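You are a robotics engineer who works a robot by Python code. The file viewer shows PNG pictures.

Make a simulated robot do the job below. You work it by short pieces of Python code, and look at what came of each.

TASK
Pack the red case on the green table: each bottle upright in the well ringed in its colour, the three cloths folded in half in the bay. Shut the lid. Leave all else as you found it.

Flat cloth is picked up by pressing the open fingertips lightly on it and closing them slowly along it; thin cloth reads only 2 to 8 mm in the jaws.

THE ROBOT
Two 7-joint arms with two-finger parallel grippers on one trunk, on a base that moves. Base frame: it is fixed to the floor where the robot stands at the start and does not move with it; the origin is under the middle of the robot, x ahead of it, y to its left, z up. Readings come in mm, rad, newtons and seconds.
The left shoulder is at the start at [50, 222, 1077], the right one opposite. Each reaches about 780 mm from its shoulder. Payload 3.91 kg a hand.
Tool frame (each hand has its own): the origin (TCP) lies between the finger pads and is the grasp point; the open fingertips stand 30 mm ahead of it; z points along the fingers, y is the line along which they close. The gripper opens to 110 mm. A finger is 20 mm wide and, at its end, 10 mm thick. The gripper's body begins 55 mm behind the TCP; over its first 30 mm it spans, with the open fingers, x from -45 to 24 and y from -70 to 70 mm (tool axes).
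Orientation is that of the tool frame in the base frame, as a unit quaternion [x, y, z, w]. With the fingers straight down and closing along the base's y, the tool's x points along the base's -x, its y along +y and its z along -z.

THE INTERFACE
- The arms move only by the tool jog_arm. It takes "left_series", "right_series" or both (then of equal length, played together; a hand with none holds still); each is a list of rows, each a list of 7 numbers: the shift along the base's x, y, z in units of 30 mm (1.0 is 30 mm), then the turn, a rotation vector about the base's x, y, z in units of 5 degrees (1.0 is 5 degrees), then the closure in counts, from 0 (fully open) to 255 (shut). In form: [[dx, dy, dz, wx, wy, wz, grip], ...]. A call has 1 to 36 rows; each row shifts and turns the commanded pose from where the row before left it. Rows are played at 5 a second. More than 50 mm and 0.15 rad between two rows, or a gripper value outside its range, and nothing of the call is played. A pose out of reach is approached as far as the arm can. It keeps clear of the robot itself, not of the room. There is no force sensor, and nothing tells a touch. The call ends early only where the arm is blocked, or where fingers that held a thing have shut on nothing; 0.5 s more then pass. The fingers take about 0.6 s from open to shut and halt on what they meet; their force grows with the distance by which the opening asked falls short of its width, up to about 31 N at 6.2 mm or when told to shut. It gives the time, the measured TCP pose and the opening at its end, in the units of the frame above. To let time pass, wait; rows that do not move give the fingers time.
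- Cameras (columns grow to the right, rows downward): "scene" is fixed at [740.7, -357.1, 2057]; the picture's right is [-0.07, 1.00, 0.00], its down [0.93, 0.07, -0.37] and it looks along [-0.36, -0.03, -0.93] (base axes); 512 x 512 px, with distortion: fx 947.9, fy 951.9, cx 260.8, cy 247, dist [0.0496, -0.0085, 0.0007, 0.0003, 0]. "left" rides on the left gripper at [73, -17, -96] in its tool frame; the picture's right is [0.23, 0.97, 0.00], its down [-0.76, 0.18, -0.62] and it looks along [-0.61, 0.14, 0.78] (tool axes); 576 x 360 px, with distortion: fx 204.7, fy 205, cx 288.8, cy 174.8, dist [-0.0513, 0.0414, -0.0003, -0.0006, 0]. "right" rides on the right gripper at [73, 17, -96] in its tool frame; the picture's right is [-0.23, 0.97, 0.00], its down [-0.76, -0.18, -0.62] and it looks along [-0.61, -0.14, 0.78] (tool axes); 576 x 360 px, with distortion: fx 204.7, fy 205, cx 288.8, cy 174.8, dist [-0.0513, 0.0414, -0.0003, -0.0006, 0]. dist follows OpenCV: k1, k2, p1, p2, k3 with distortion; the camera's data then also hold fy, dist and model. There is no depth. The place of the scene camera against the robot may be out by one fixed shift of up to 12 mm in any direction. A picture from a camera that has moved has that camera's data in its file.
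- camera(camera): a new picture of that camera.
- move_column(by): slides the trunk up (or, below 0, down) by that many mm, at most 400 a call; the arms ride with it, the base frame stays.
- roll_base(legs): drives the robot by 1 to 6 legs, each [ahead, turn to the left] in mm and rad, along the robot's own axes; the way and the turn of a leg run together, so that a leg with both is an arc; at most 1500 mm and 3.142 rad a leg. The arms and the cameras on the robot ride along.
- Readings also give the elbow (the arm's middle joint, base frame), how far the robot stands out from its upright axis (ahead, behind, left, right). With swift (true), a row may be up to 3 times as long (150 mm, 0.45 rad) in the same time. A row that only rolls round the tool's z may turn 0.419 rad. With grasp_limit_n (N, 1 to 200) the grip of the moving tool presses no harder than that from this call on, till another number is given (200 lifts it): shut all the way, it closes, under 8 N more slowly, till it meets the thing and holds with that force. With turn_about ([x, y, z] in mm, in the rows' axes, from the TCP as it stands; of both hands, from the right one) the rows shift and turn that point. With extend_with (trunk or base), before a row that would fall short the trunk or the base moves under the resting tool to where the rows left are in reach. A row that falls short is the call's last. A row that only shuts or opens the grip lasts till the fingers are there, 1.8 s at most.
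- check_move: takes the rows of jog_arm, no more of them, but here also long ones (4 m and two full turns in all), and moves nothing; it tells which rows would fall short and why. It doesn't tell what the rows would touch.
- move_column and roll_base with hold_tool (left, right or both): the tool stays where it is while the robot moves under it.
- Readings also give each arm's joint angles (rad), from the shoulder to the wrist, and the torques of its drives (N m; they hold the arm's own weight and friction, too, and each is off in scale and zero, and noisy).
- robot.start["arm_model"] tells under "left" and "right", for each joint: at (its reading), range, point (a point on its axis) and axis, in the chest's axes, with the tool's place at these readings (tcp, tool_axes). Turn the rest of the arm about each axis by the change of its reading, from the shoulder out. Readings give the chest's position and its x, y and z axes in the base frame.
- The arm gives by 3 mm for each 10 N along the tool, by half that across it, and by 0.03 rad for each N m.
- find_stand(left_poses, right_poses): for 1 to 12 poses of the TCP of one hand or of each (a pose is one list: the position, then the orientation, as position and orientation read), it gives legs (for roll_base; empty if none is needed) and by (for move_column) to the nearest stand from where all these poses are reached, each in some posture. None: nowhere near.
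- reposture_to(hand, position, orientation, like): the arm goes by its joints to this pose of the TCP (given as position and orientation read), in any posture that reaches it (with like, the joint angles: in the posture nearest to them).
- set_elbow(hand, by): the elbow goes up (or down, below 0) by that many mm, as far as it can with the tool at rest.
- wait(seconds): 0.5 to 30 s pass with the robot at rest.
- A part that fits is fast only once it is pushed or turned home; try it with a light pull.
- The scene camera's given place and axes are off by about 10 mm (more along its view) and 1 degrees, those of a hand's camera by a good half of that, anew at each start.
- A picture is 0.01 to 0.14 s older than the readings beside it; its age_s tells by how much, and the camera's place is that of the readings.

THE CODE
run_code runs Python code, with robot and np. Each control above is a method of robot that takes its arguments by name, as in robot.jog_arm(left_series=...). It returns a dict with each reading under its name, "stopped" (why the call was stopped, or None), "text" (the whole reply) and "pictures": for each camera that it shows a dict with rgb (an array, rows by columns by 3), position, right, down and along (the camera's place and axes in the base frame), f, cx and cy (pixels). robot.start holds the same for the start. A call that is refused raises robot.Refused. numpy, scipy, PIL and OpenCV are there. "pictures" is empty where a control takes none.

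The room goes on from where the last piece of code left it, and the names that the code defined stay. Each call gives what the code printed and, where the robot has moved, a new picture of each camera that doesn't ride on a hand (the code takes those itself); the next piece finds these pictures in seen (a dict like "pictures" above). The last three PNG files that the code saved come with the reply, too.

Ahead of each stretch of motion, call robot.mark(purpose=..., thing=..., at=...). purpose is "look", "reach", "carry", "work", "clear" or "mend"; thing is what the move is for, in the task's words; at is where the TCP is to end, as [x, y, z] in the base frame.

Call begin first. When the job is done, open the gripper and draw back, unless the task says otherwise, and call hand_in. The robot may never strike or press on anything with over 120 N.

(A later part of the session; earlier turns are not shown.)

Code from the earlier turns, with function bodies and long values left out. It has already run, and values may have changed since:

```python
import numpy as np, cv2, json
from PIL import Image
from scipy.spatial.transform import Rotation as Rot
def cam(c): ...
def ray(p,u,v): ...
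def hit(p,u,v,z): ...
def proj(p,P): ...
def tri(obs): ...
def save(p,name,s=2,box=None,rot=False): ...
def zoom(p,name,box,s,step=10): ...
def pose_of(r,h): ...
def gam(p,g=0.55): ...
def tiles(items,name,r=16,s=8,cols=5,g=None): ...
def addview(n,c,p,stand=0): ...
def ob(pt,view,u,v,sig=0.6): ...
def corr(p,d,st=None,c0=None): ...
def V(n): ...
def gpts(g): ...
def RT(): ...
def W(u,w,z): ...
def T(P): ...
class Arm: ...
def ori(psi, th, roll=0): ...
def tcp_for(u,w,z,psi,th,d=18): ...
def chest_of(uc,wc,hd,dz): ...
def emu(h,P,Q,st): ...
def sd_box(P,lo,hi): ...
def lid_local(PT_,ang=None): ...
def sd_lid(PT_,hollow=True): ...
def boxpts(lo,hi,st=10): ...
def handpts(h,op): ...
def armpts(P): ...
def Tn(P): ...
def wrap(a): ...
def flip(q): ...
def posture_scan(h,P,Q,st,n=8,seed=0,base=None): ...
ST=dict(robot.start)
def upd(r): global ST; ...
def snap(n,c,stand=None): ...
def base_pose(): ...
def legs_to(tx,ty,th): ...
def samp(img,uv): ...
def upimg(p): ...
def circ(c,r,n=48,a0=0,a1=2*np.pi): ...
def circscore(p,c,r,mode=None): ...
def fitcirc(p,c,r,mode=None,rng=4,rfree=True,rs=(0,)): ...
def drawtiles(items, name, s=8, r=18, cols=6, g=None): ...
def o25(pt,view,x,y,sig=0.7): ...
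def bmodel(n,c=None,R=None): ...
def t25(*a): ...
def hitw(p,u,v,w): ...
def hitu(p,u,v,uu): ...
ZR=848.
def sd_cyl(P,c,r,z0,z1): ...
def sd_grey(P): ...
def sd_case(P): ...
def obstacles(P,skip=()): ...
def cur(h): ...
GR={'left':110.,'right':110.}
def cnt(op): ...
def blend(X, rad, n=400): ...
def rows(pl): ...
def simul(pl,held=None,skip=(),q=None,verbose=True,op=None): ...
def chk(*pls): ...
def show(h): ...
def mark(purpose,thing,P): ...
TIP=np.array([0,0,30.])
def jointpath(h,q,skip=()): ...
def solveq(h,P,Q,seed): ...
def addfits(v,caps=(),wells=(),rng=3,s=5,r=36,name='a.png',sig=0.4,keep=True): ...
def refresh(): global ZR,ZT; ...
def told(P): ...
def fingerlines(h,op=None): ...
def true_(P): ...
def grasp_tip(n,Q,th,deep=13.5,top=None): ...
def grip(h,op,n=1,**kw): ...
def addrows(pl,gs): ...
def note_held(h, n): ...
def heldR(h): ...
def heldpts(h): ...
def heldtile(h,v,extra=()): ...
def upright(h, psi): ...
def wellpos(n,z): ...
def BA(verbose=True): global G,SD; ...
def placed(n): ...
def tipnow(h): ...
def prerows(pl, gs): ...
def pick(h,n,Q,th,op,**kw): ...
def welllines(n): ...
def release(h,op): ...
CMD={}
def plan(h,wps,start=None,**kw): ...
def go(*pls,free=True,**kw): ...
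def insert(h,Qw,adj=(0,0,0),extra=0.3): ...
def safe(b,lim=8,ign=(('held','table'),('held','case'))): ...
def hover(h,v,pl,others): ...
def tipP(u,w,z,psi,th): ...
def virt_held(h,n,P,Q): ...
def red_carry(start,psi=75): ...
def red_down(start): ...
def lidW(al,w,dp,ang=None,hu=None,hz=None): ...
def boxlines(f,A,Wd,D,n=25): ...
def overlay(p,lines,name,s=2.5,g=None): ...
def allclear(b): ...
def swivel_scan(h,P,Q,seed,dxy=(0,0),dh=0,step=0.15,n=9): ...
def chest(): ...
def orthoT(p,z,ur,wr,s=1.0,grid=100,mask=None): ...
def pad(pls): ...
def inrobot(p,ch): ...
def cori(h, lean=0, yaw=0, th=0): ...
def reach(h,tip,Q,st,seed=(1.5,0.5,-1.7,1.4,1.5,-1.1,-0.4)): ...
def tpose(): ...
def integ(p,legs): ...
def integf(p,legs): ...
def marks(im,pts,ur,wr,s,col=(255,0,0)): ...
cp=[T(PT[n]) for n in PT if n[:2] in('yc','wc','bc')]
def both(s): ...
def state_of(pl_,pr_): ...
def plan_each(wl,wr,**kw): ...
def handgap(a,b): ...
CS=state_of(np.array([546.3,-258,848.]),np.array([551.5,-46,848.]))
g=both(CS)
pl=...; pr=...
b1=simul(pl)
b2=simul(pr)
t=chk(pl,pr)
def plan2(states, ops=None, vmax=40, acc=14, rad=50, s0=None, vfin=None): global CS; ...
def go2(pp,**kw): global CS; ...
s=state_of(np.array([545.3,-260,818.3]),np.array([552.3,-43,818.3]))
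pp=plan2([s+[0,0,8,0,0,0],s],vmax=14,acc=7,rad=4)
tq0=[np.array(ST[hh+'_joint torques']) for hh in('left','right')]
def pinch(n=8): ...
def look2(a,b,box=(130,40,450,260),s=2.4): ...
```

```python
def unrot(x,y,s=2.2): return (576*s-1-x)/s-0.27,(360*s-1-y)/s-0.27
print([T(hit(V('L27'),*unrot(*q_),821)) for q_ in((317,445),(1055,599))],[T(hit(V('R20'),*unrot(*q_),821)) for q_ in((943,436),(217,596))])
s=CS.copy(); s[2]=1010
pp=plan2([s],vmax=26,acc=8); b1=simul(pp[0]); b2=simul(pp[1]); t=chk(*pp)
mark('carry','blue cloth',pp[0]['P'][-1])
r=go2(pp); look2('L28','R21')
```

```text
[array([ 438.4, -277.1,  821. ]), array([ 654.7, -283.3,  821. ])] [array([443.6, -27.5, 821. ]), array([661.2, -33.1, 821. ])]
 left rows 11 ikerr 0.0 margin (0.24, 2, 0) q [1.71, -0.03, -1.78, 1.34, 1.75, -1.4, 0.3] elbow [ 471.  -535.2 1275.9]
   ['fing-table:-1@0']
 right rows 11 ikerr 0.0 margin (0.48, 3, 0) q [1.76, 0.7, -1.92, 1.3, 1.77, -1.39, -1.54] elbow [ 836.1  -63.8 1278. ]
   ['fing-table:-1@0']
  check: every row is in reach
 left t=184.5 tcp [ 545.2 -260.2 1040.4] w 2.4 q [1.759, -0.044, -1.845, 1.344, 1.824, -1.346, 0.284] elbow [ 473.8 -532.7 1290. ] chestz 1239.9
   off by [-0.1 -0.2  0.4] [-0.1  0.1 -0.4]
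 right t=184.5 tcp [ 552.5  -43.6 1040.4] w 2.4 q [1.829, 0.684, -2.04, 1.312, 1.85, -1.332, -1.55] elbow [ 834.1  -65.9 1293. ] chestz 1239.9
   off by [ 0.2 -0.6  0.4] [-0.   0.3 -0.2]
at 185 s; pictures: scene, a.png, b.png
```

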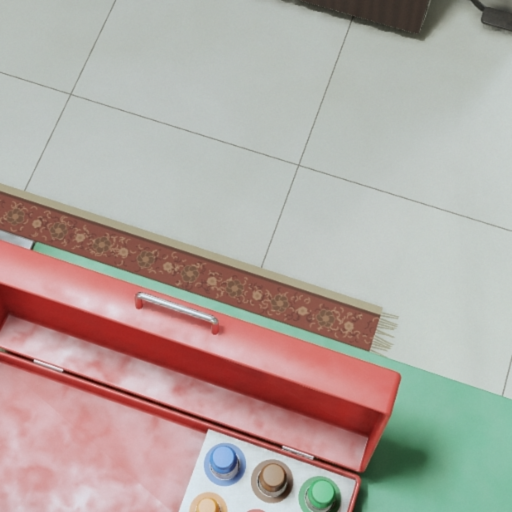

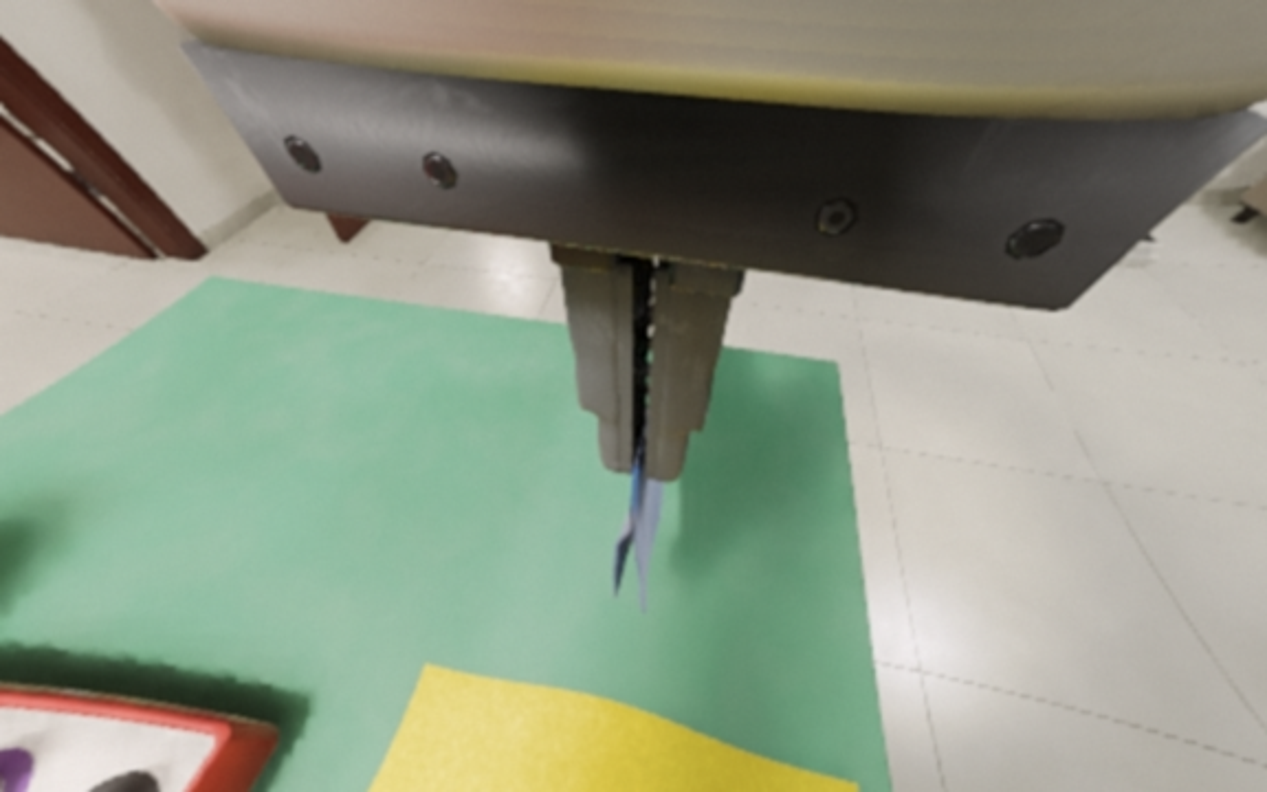

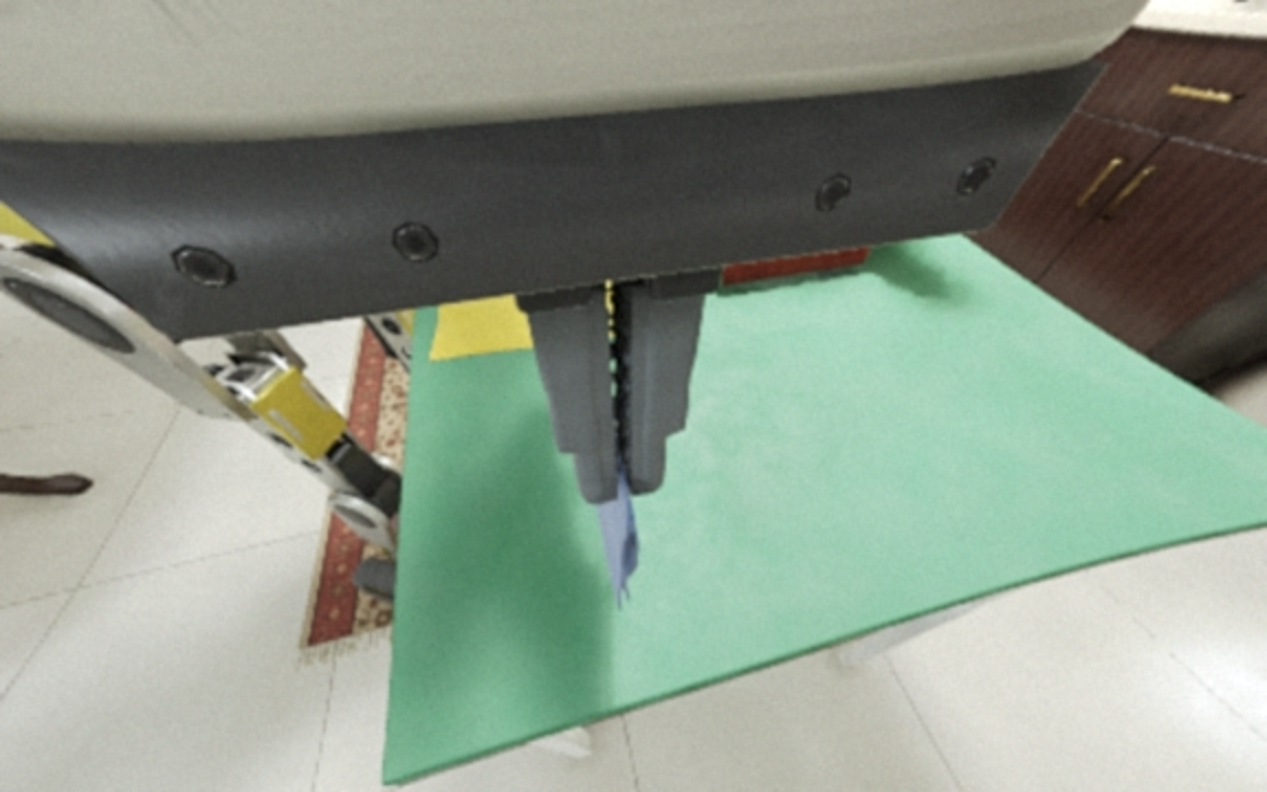

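```python
def sim2(pp,skip=()):
    b=[simul(p,skip=skip) for p in pp]; print('  gap',round(handgap(*pp))); t=chk(*pp); return b,('every row' in t)
tp=tpose(); dh=188-tp[2]; a=np.radians(-dh); rel=np.array([440,-680])-tp[:2]; pre=tp[:2]+np.array([[np.cos(a),-np.sin(a)],[np.sin(a),np.cos(a)]])@rel
pp=plan2([[*pre,1035,-dh,0,CS[5]]],vmax=36); b,ok=sim2(pp); assert ok and all(safe(x,25) for x in b)
mark('carry','blue cloth',W(308,-817,860)); r=go2(pp)
r=upd(robot.roll_base(legs=[[0,float(np.radians(dh))]])); print(tpose())
def resync():
    global CS
    for hh in('left','right'): CMD[hh]=cur(hh); show(hh)
    hs=CS[5]; CS=state_of(T(tipnow('left')),T(tipnow('right'))); print(CS); CS[5]=hs
resync()
WB=-709.
pp=plan2([[240,WB,1015,0,28,CS[5],60],[216,WB,955,0,32,CS[5]]],vmax=32,acc=9); b,ok=sim2(pp)
if ok and all(safe(x,20) for x in b):
    r=go2(pp); look2('L29','R22')
```

```text
left rows 10 ikerr 0.0 margin (0.36, 2, 0) q [1.8, 0.72, -1.82, 1.75, 1.72, -1.45, -0.71] elbow [ 411.8 -745.  1288. ]
   []
 right rows 10 ikerr 0.0 margin (0.54, 3, 0) q [1.89, 0.34, -1.91, 1.71, 1.85, -1.31, -0.15] elbow [ 752.8 -124.  1323.7]
   []
  gap 125
  check: every row is in reach
 left t=188.2 tcp [ 389.  -458.8 1064.8] w 2.4 q [1.857, 0.7, -1.901, 1.745, 1.761, -1.398, -0.714] elbow [ 413.8 -742.8 1301. ] chestz 1239.3
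   off by [-0.1  0.3 -0.2] [0.1 0.1 0.2]
 right t=188.2 tcp [ 528.7 -293.1 1064.9] w 2.4 q [1.983, 0.302, -2.026, 1.705, 1.941, -1.222, -0.188] elbow [ 751.6 -136.  1347. ] chestz 1239.3
   off by [-0.5 -0.  -0.1] [ 0.  -0.1  0.2]
[ 865.2 -553.8 -172.1]
 left t=190.6 tcp [ 439.9 -787.1 1064.8] w 2.4 q [1.857, 0.702, -1.899, 1.749, 1.761, -1.398, -0.714] elbow [ 641.3 -988.8 1301. ] chestz 1239.3
 right t=190.6 tcp [ 439.7 -569.8 1064.7] w 2.4 q [1.983, 0.307, -2.026, 1.709, 1.939, -1.22, -0.188] elbow [ 509.5 -305.4 1347. ] chestz 1239.3
[ 439.8 -678.5 1034.8    0.1    0.   108.7]
 left rows 12 ikerr 0.0 margin (0.6, 6, 0) q [1.51, 0.45, -1.83, 1.07, 1.32, -0.82, -0.92] elbow [ 588.  -928.7 1217.6]
   []
 right rows 12 ikerr 0.0 margin (0.45, 2, 12) q [1.64, 0.05, -2.11, 1.02, 1.34, -0.93, -0.26] elbow [ 490.4 -384.3 1249.7]
   []
  gap 125
  check: every row is in reach
 left t=194.0 tcp [ 231.6 -817.4  979.6] w 2.4 q [1.546, 0.436, -1.902, 1.072, 1.367, -0.784, -0.904] elbow [ 586.2 -927.  1225. ] chestz 1238.8
   off by [-0.3  0.2 -0.8] [-0.1  0.1 -0.2]
 right t=194.0 tcp [ 231.5 -600.7  980.5] w 2.4 q [1.669, 0.03, -2.175, 1.014, 1.401, -0.901, -0.253] elbow [ 492.  -389.9 1257. ] chestz 1238.8
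   off by [-0.4 -0.3  0.1] [ 0.2 -0.1  0.1]
at 194 s; pictures: scene, a.png, b.png
```

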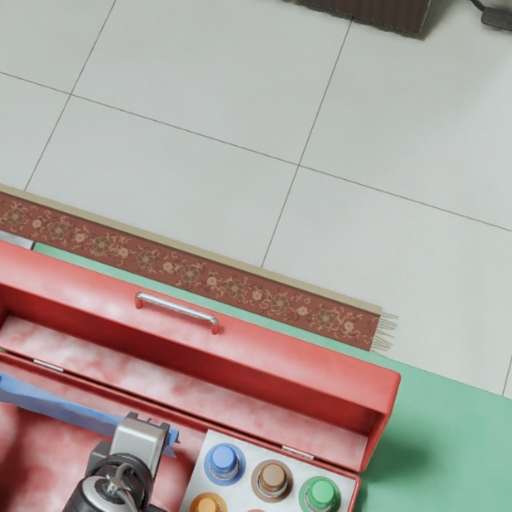

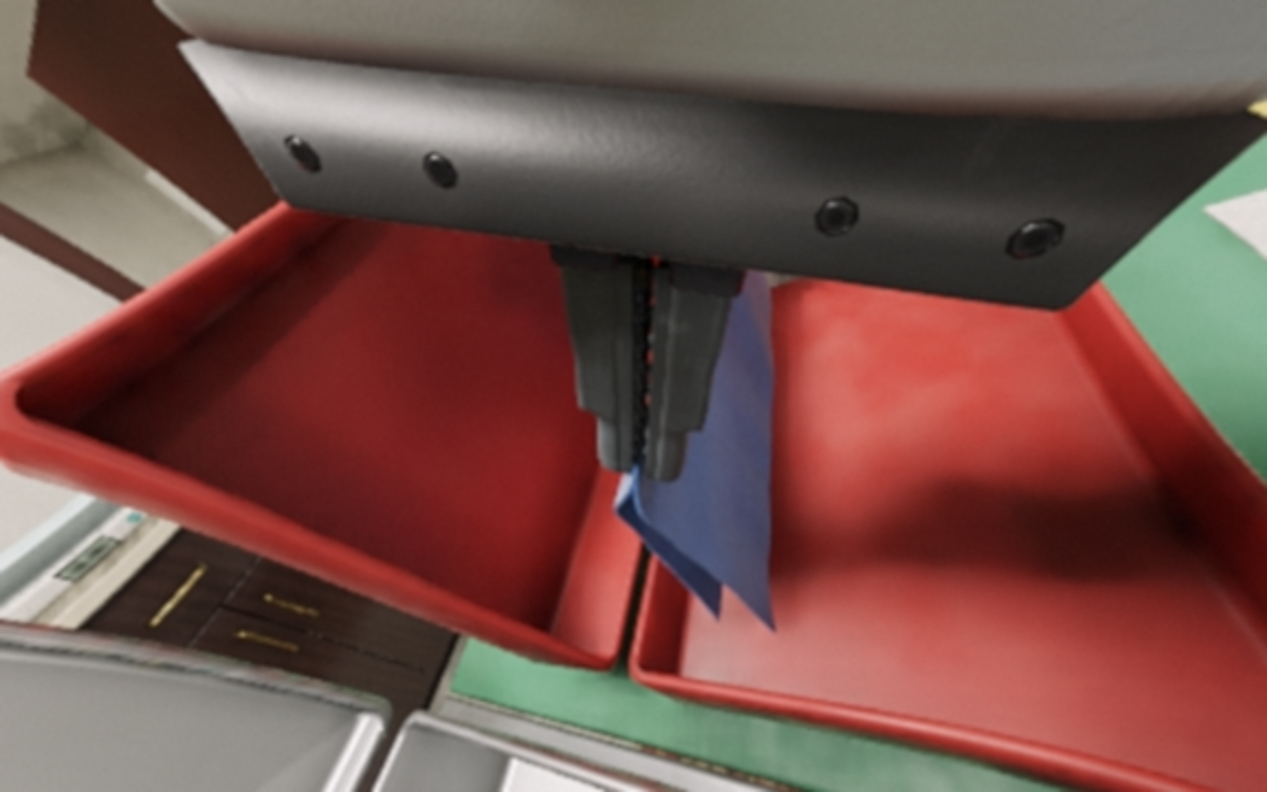

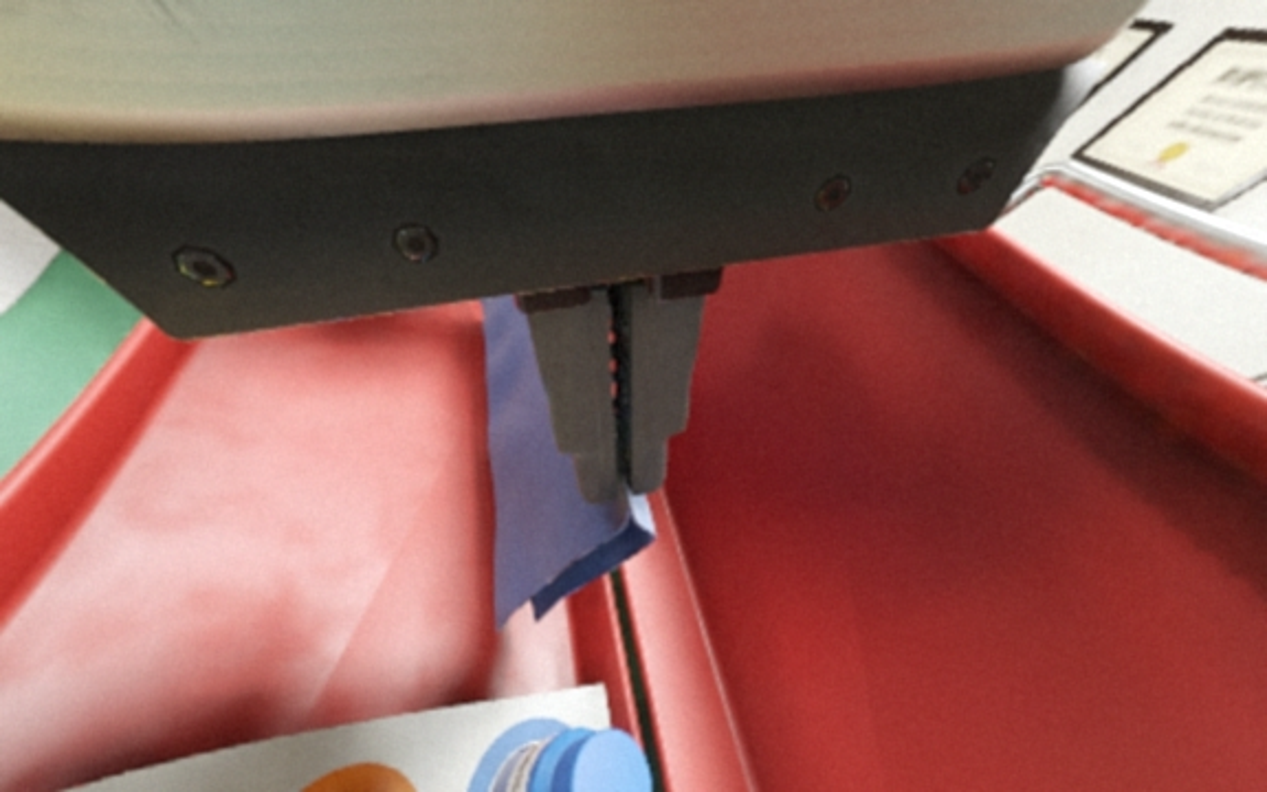

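```python
for q_ in((775,631),(718,618),(615,510)): print('L',hitw(V('L29'),*unrot(*q_),-838))
for q_ in((498,630),(536,621),(654,538)): print('R',hitw(V('R22'),*unrot(*q_),-583))
print('bay corners',hitw(V('L29'),*unrot(682,678),-857),T(hit(V('L29'),*unrot(682,672),827)),T(hit(V('L29'),*unrot(634,680),866)),T(hit(V('R22'),*unrot(605,686),ZR)))
S=cam('scene'); addview('SC','scene',S); zoom(S,'a.png',(0,330,260,512),5)
print(T(hit(V('SC'),176,457,848)),T(hit(V('SC'),178,443,850)))
```

```text
L [ 222.  -838.   843.4]
L [ 201. -838.  856.]
L [ 210.4 -838.   954.2]
R [ 222.6 -583.   861.6]
R [ 209.7 -583.   870.1]
R [ 200.8 -583.   945. ]
bay corners [ 166.3 -857.   816. ] [ 171.7 -856.2  827. ] [ 170.7 -868.4  866. ] [ 170.1 -559.7  848.6]
[ 218.5 -585.8  848. ] [ 201.6 -589.4  850. ]
at 195 s; pictures: a.png
```

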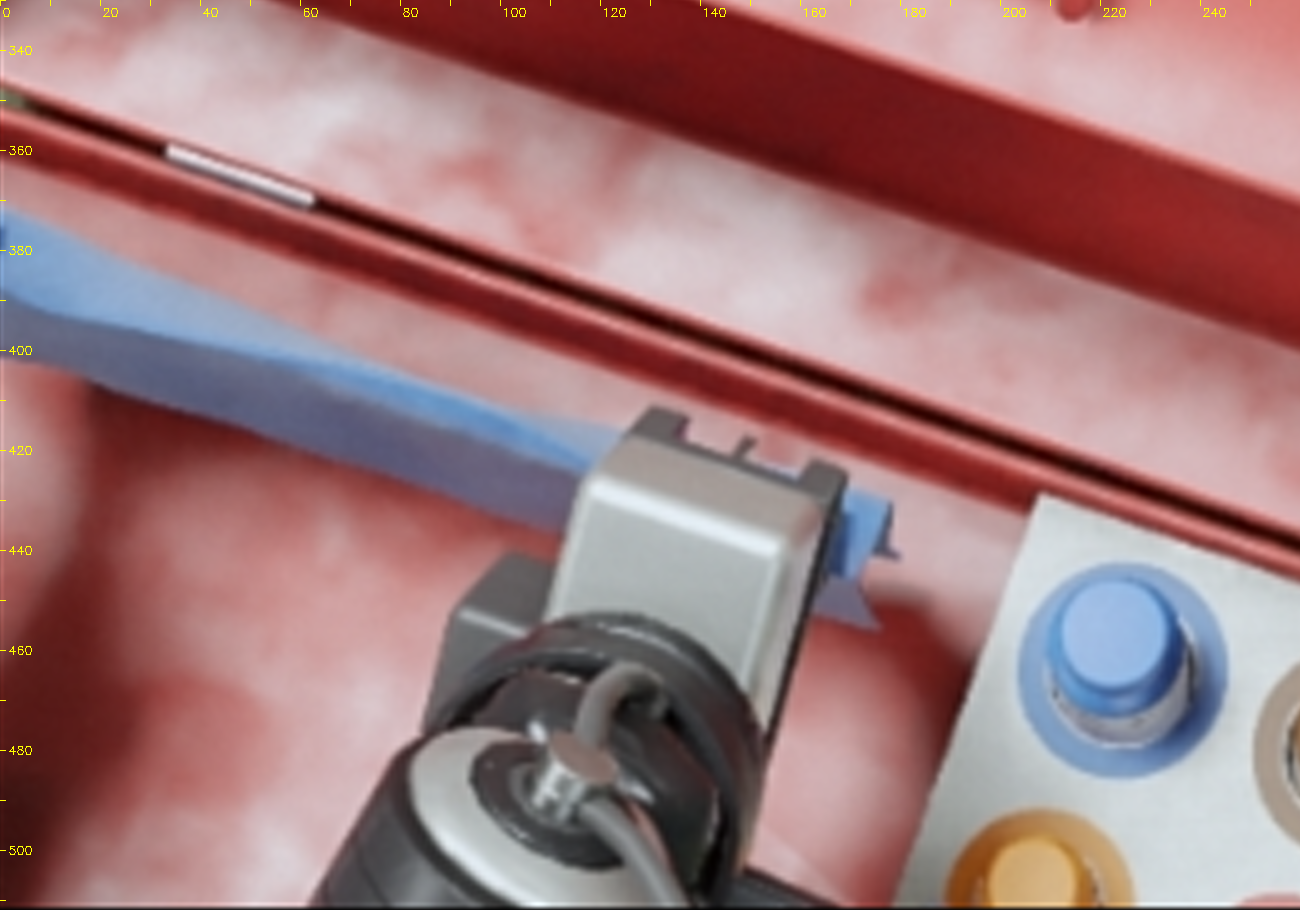

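```python
WB=-707.; hs=CS[5]
pp=plan2([[194,WB,942,0,33,hs,8],[200,WB,928,0,33,hs,8],[255,WB,880,0,34,hs,30],[296,WB,845,0,35,hs,10],[307,WB,836.5,0,35,hs]],vmax=17,acc=6)
b,ok=sim2(pp)
for p_ in pp: 
    x=simul(p_,op=14,verbose=False); print(p_['h'],round(x[('fing','case')][0],1))
```

```text
left rows 15 ikerr 0.0 margin (0.66, 3, 9) q [1.28, 0.62, -1.88, 1.42, 0.73, -0.7, -0.4] elbow [ 630.2 -970.9 1159.7]
   ['fing-case:8@15', 'body-grey:9@15', 'fing-table:11@15', 'body-case:27@15']
 right rows 15 ikerr 0.0 margin (0.38, 3, 13) q [1.43, 0.09, -2.17, 1.31, 0.84, -0.97, 0.27] elbow [ 493.4 -372.4 1185.8]
   ['fing-case:8@15', 'fing-table:11@15', 'body-case:27@15']
  gap 125
  check: every row is in reach
left 2.1
right 2.1
at 195 s; pictures: scene
```

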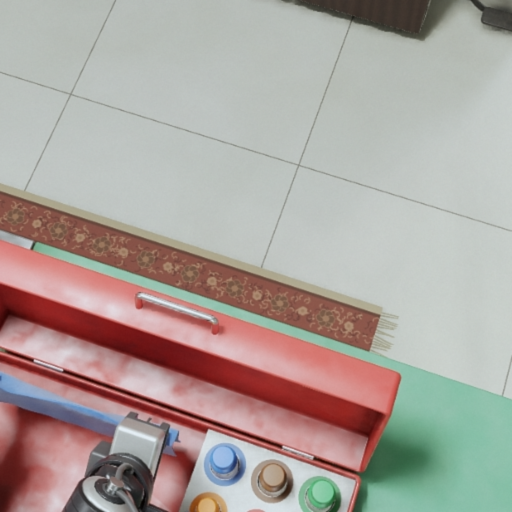

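```python
pp=plan2([[194,WB,942,0,33,hs,8],[200,WB,928,0,33,hs,8],[255,WB,880,0,33,hs,30],[296,WB,846,0,33,hs,10],[307,WB,837.5,0,33,hs]],vmax=17,acc=6)
r=go2(pp); look2('L30','R23')
S=cam('scene'); zoom(S,'c.png',(0,330,260,512),4)
```

```text
left t=198.2 tcp [ 323.6 -815.7  862.5] w 2.4 q [1.37, 0.585, -2.018, 1.4, 0.829, -0.654, -0.37] elbow [ 618. -964. 1180.] chestz 1239.9
   off by [ 0.2 -0.1 -0.2] [0.1 0.1 0.1]
 right t=198.2 tcp [ 323.  -598.5  863.2] w 2.4 q [1.424, 0.096, -2.142, 1.288, 0.888, -0.967, 0.202] elbow [ 493.6 -368.8 1186. ] chestz 1239.9
   off by [-0.3 -0.1  0.5] [-0.1 -0.2  0.1]
at 198 s; pictures: scene, a.png, b.png, c.png
```

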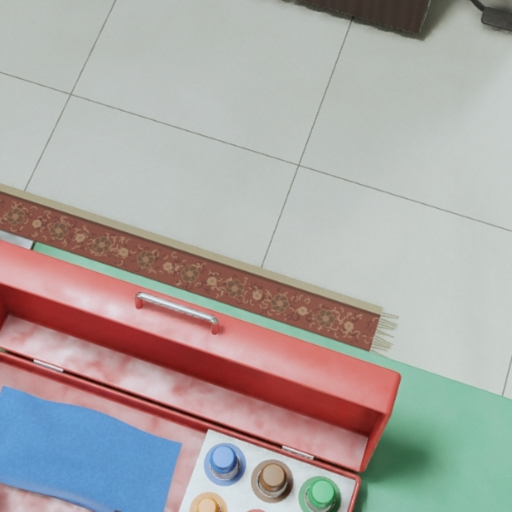

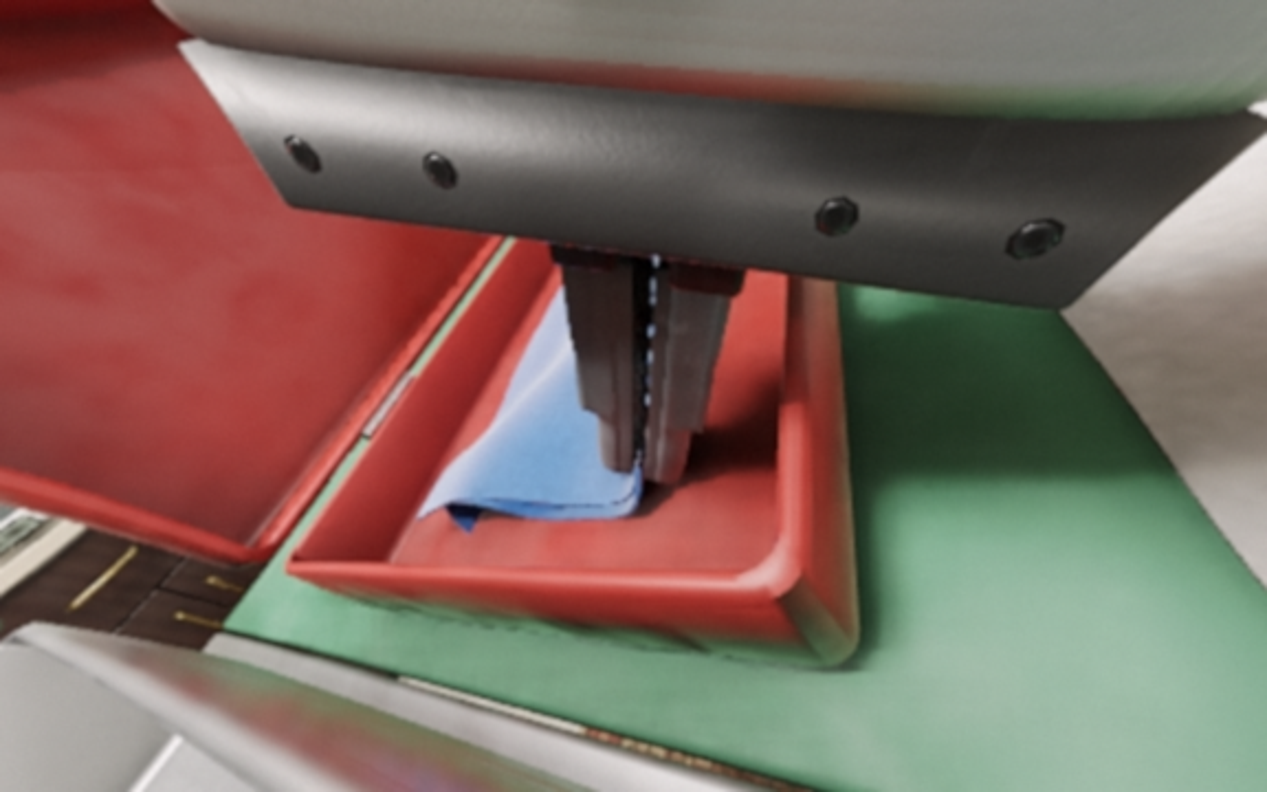

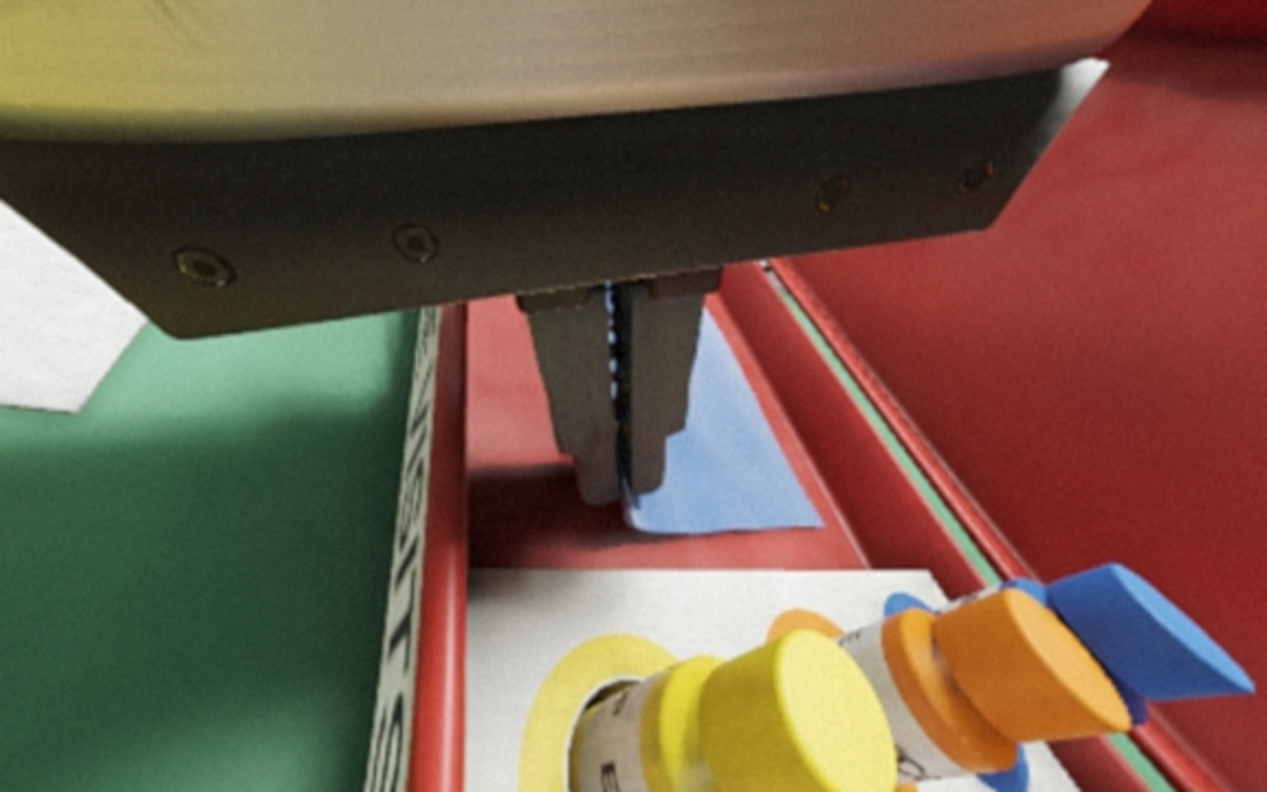

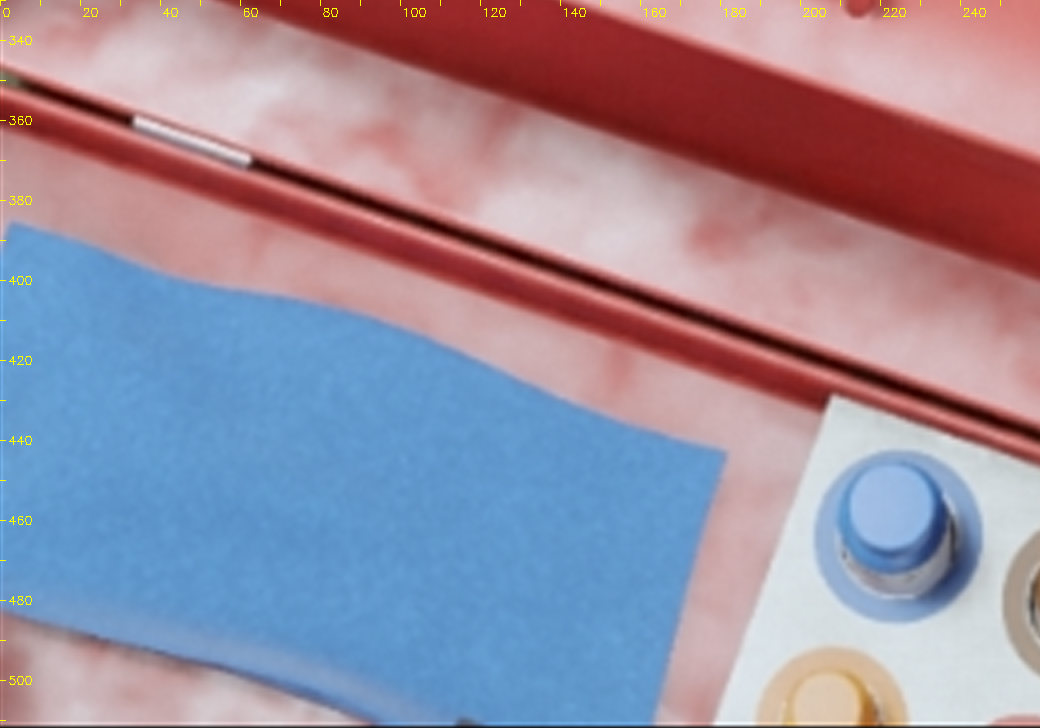

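```python
im=zoom(gam(V('L30'),0.8),None,(270,95,410,175),10); Image.fromarray(im).rotate(180).save('a.png')
for nm,q_ in dict(tip=(470,531),top=(418,517),arch=(450,505),arch2=(482,510),mid=(560,519)).items():
    print(nm,hitw(V('L30'),*unrot(*q_),-836),T(hit(V('L30'),*unrot(*q_),828)))
addview('SD','scene',S); print(T(hit(V('SD'),2.5,385.3,835)),T(hit(V('SD'),181.5,443,830)))
print(tri([(V('SD'),2.5,385.3),(V('L30'),*unrot(418,517))]),T(tri([(V('SD'),2.5,385.3),(V('L30'),*unrot(418,517))])[0]),T(tri([(V('SD'),181.5,443),(V('R23'),*unrot(825,526))])[0]))
```

```text
tip [ 221.9 -836.   828.6] [ 221.  -835.7  828. ]
top [ 203.4 -836.   842.3] [ 174.3 -827.   828. ]
arch [ 234.  -836.   848.6] [ 196.5 -822.1  828. ]
arch2 [ 246.6 -836.   843.4] [ 222.5 -826.3  828. ]
mid [ 276.6 -836.   833.7] [ 270.2 -832.7  828. ]
[ 203.1 -836.4  835. ] [ 197.3 -587.8  830. ]
(array([ 475.9, -709.9,  841.8]), [1.0191212841909127, 1.0191212841909372]) [ 203.6 -835.1  841.8] [ 197.7 -588.   831.8]
at 198 s; pictures: a.png
```

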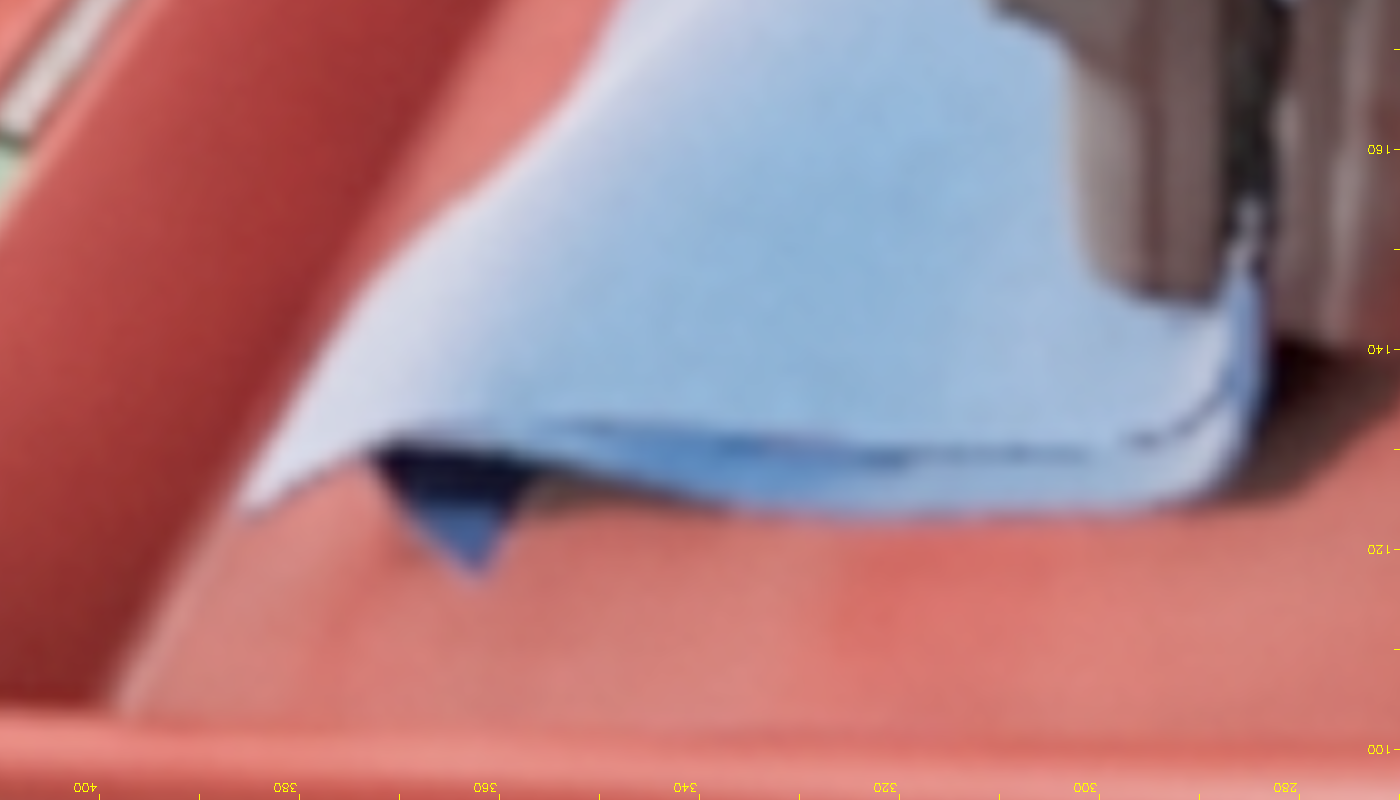

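```python
pp=plan2([[323,WB,839,0,20,hs]],vmax=12,acc=6); b,ok=sim2(pp)
mark('work','blue cloth',pp[0]['P'][-1]); r=go2(pp); look2('L31','R24')
im=zoom(gam(V('L31'),0.8),None,(260,95,410,175),9); Image.fromarray(im).rotate(180).save('c.png')
```

```text
left rows 4 ikerr 0.0 margin (0.54, 3, 2) q [1.42, 0.54, -2.0, 1.31, 1.27, -0.79, -0.72] elbow [ 607.1 -952.5 1190.7]
   ['fing-case:9@4', 'fing-table:13@0', 'body-grey:13@0', 'body-case:29@0']
 right rows 4 ikerr 0.0 margin (0.43, 3, 0) q [1.41, 0.12, -2.02, 1.21, 1.18, -1.0, -0.1] elbow [ 493.3 -362.8 1182.7]
   ['fing-case:9@4', 'fing-table:13@0', 'body-case:29@0']
  gap 125
  check: every row is in reach
 left t=199.4 tcp [ 333.5 -815.9  867.2] w 2.4 q [1.428, 0.538, -2.026, 1.309, 1.283, -0.768, -0.719] elbow [ 606.6 -952.6 1194. ] chestz 1239.8
   off by [ 0.2 -0.3  0. ] [0.4 0.1 0.1]
 right t=199.4 tcp [ 333.  -599.1  867.1] w 2.4 q [1.424, 0.112, -2.054, 1.213, 1.199, -0.984, -0.091] elbow [ 492.8 -365.9 1187. ] chestz 1239.8
   off by [-0.2 -0.7 -0.1] [0.2 0.2 0.2]
at 199 s; pictures: scene, a.png, b.png, c.png
```

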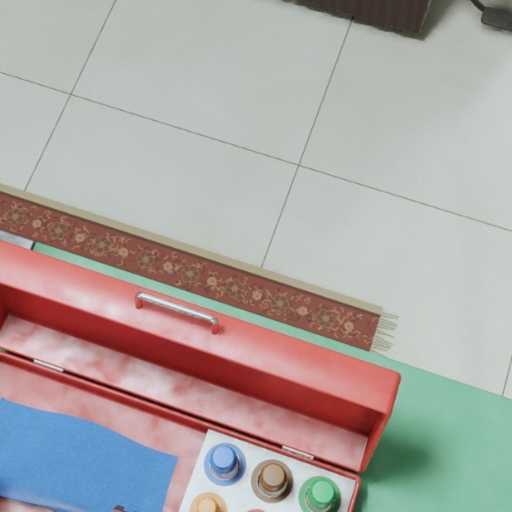

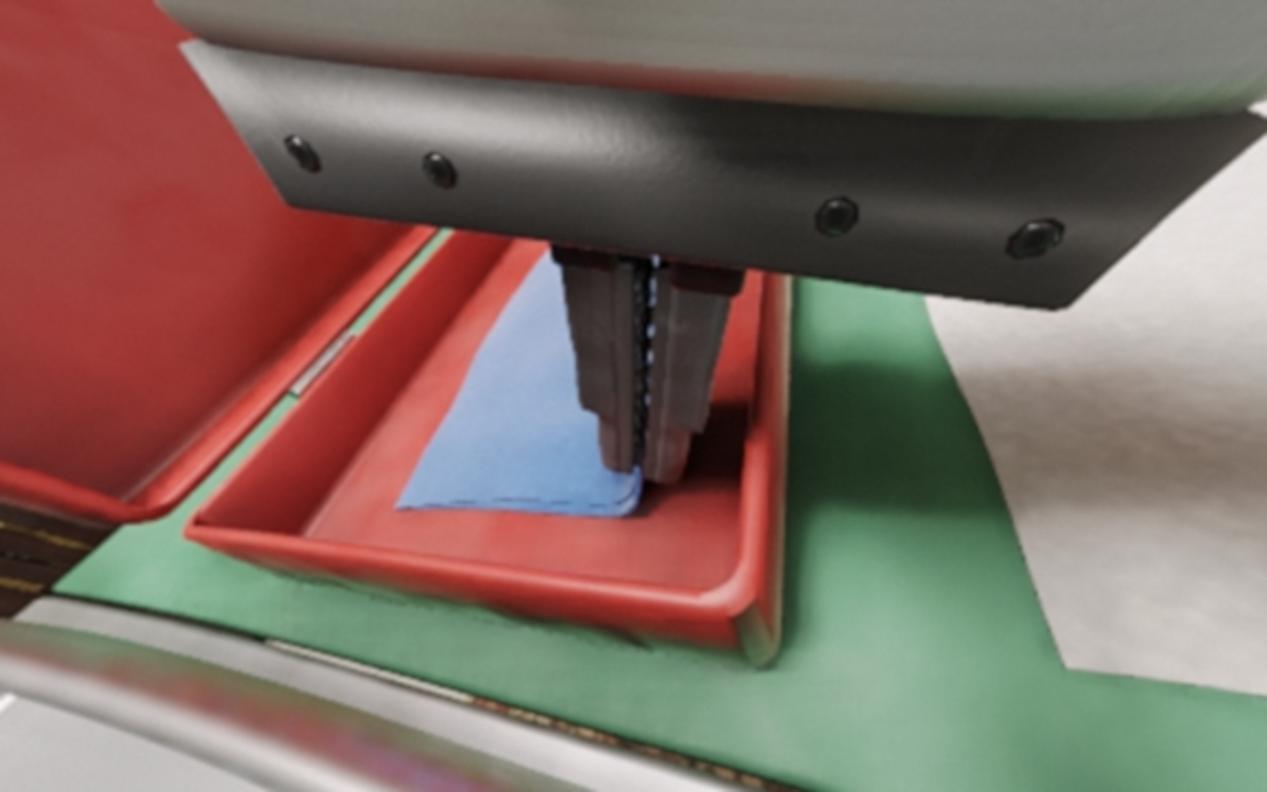

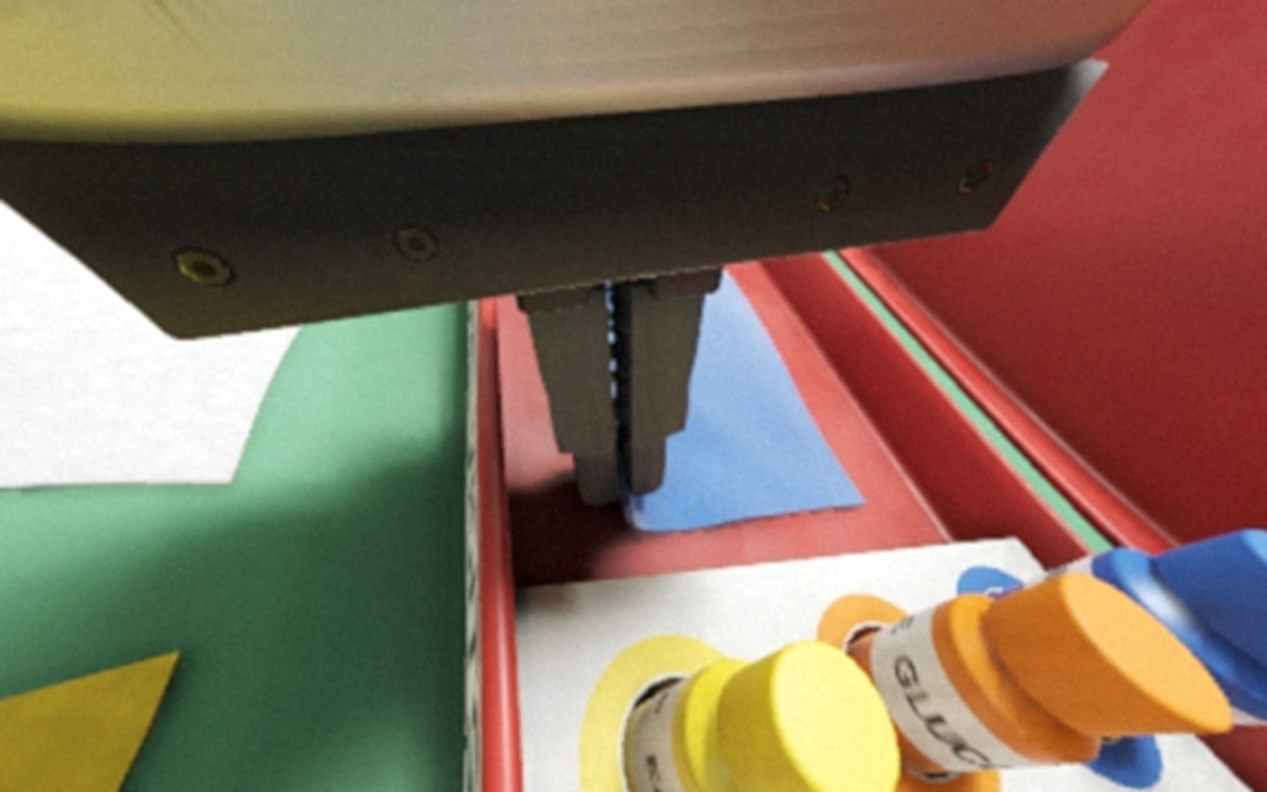

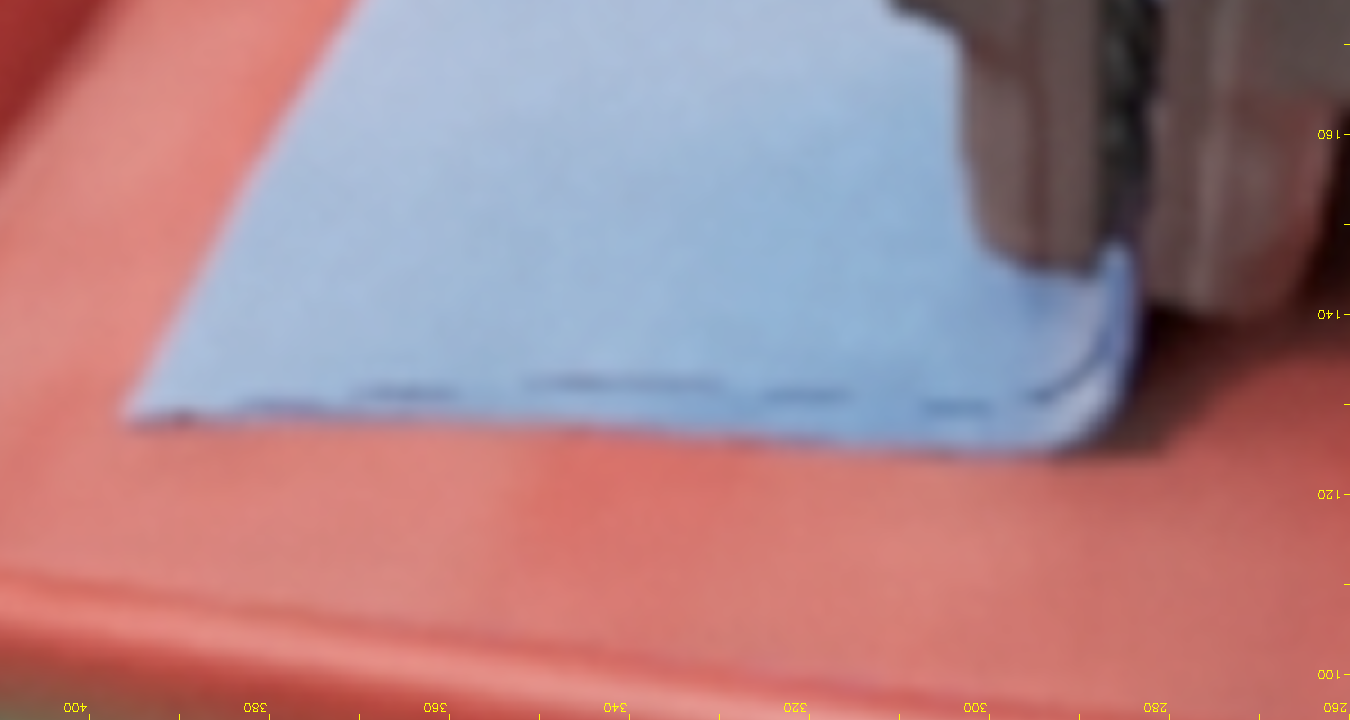

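```python
def open2(op):
    r=upd(robot.jog_arm(left_series=[[0,0,0,0,0,0,cnt(op)]],right_series=[[0,0,0,0,0,0,cnt(op)]])); GR.update(left=op,right=op); print(ST['left_gripper_width'],ST['right_gripper_width']); return r
pp=plan2([[323+14,WB,839+40,0,20,hs,20],[355,WB+10,940,0,10,hs]],vmax=30,acc=7,ops=13)
b,ok=sim2(pp)
mark('clear','blue cloth',pp[0]['P'][-1]); open2(13.); r=go2(pp); look2('L32','R25')
ur,wr=(140,400),(-900,-520)
Image.fromarray(np.hstack([orthoT(V(v),830,ur,wr,2,50) for v in('L32','R25')])).save('c.png')
```

```text
left rows 8 ikerr 0.0 margin (0.55, 3, 0) q [1.6, 0.61, -1.89, 1.47, 1.5, -1.14, -0.82] elbow [ 615.3 -969.9 1240.7]
   ['fing-case:2@1', 'fing-table:14@0']
 right rows 8 ikerr 0.0 margin (0.52, 2, 0) q [1.58, 0.25, -1.86, 1.42, 1.44, -1.25, -0.22] elbow [ 487.3 -327.2 1235.6]
   ['fing-case:2@1', 'fing-table:14@0']
  gap 125
  check: every row is in reach
13.6 13.6
 left t=202.1 tcp [ 360.6 -805.6  969.6] w 13.6 q [1.669, 0.593, -1.995, 1.478, 1.562, -1.08, -0.812] elbow [ 613.4 -966.3 1255. ] chestz 1238.3
   off by [ 0.4 -0.1  0.1] [ 0.1  0.1 -0.1]
 right t=202.1 tcp [ 360.4 -588.3  969.2] w 13.6 q [1.614, 0.241, -1.909, 1.419, 1.487, -1.208, -0.213] elbow [ 486.9 -329.1 1244. ] chestz 1238.3
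   off by [ 0.1  0.1 -0.3] [-0.2  0.  -0.2]
at 202 s; pictures: scene, a.png, b.png, c.png
```

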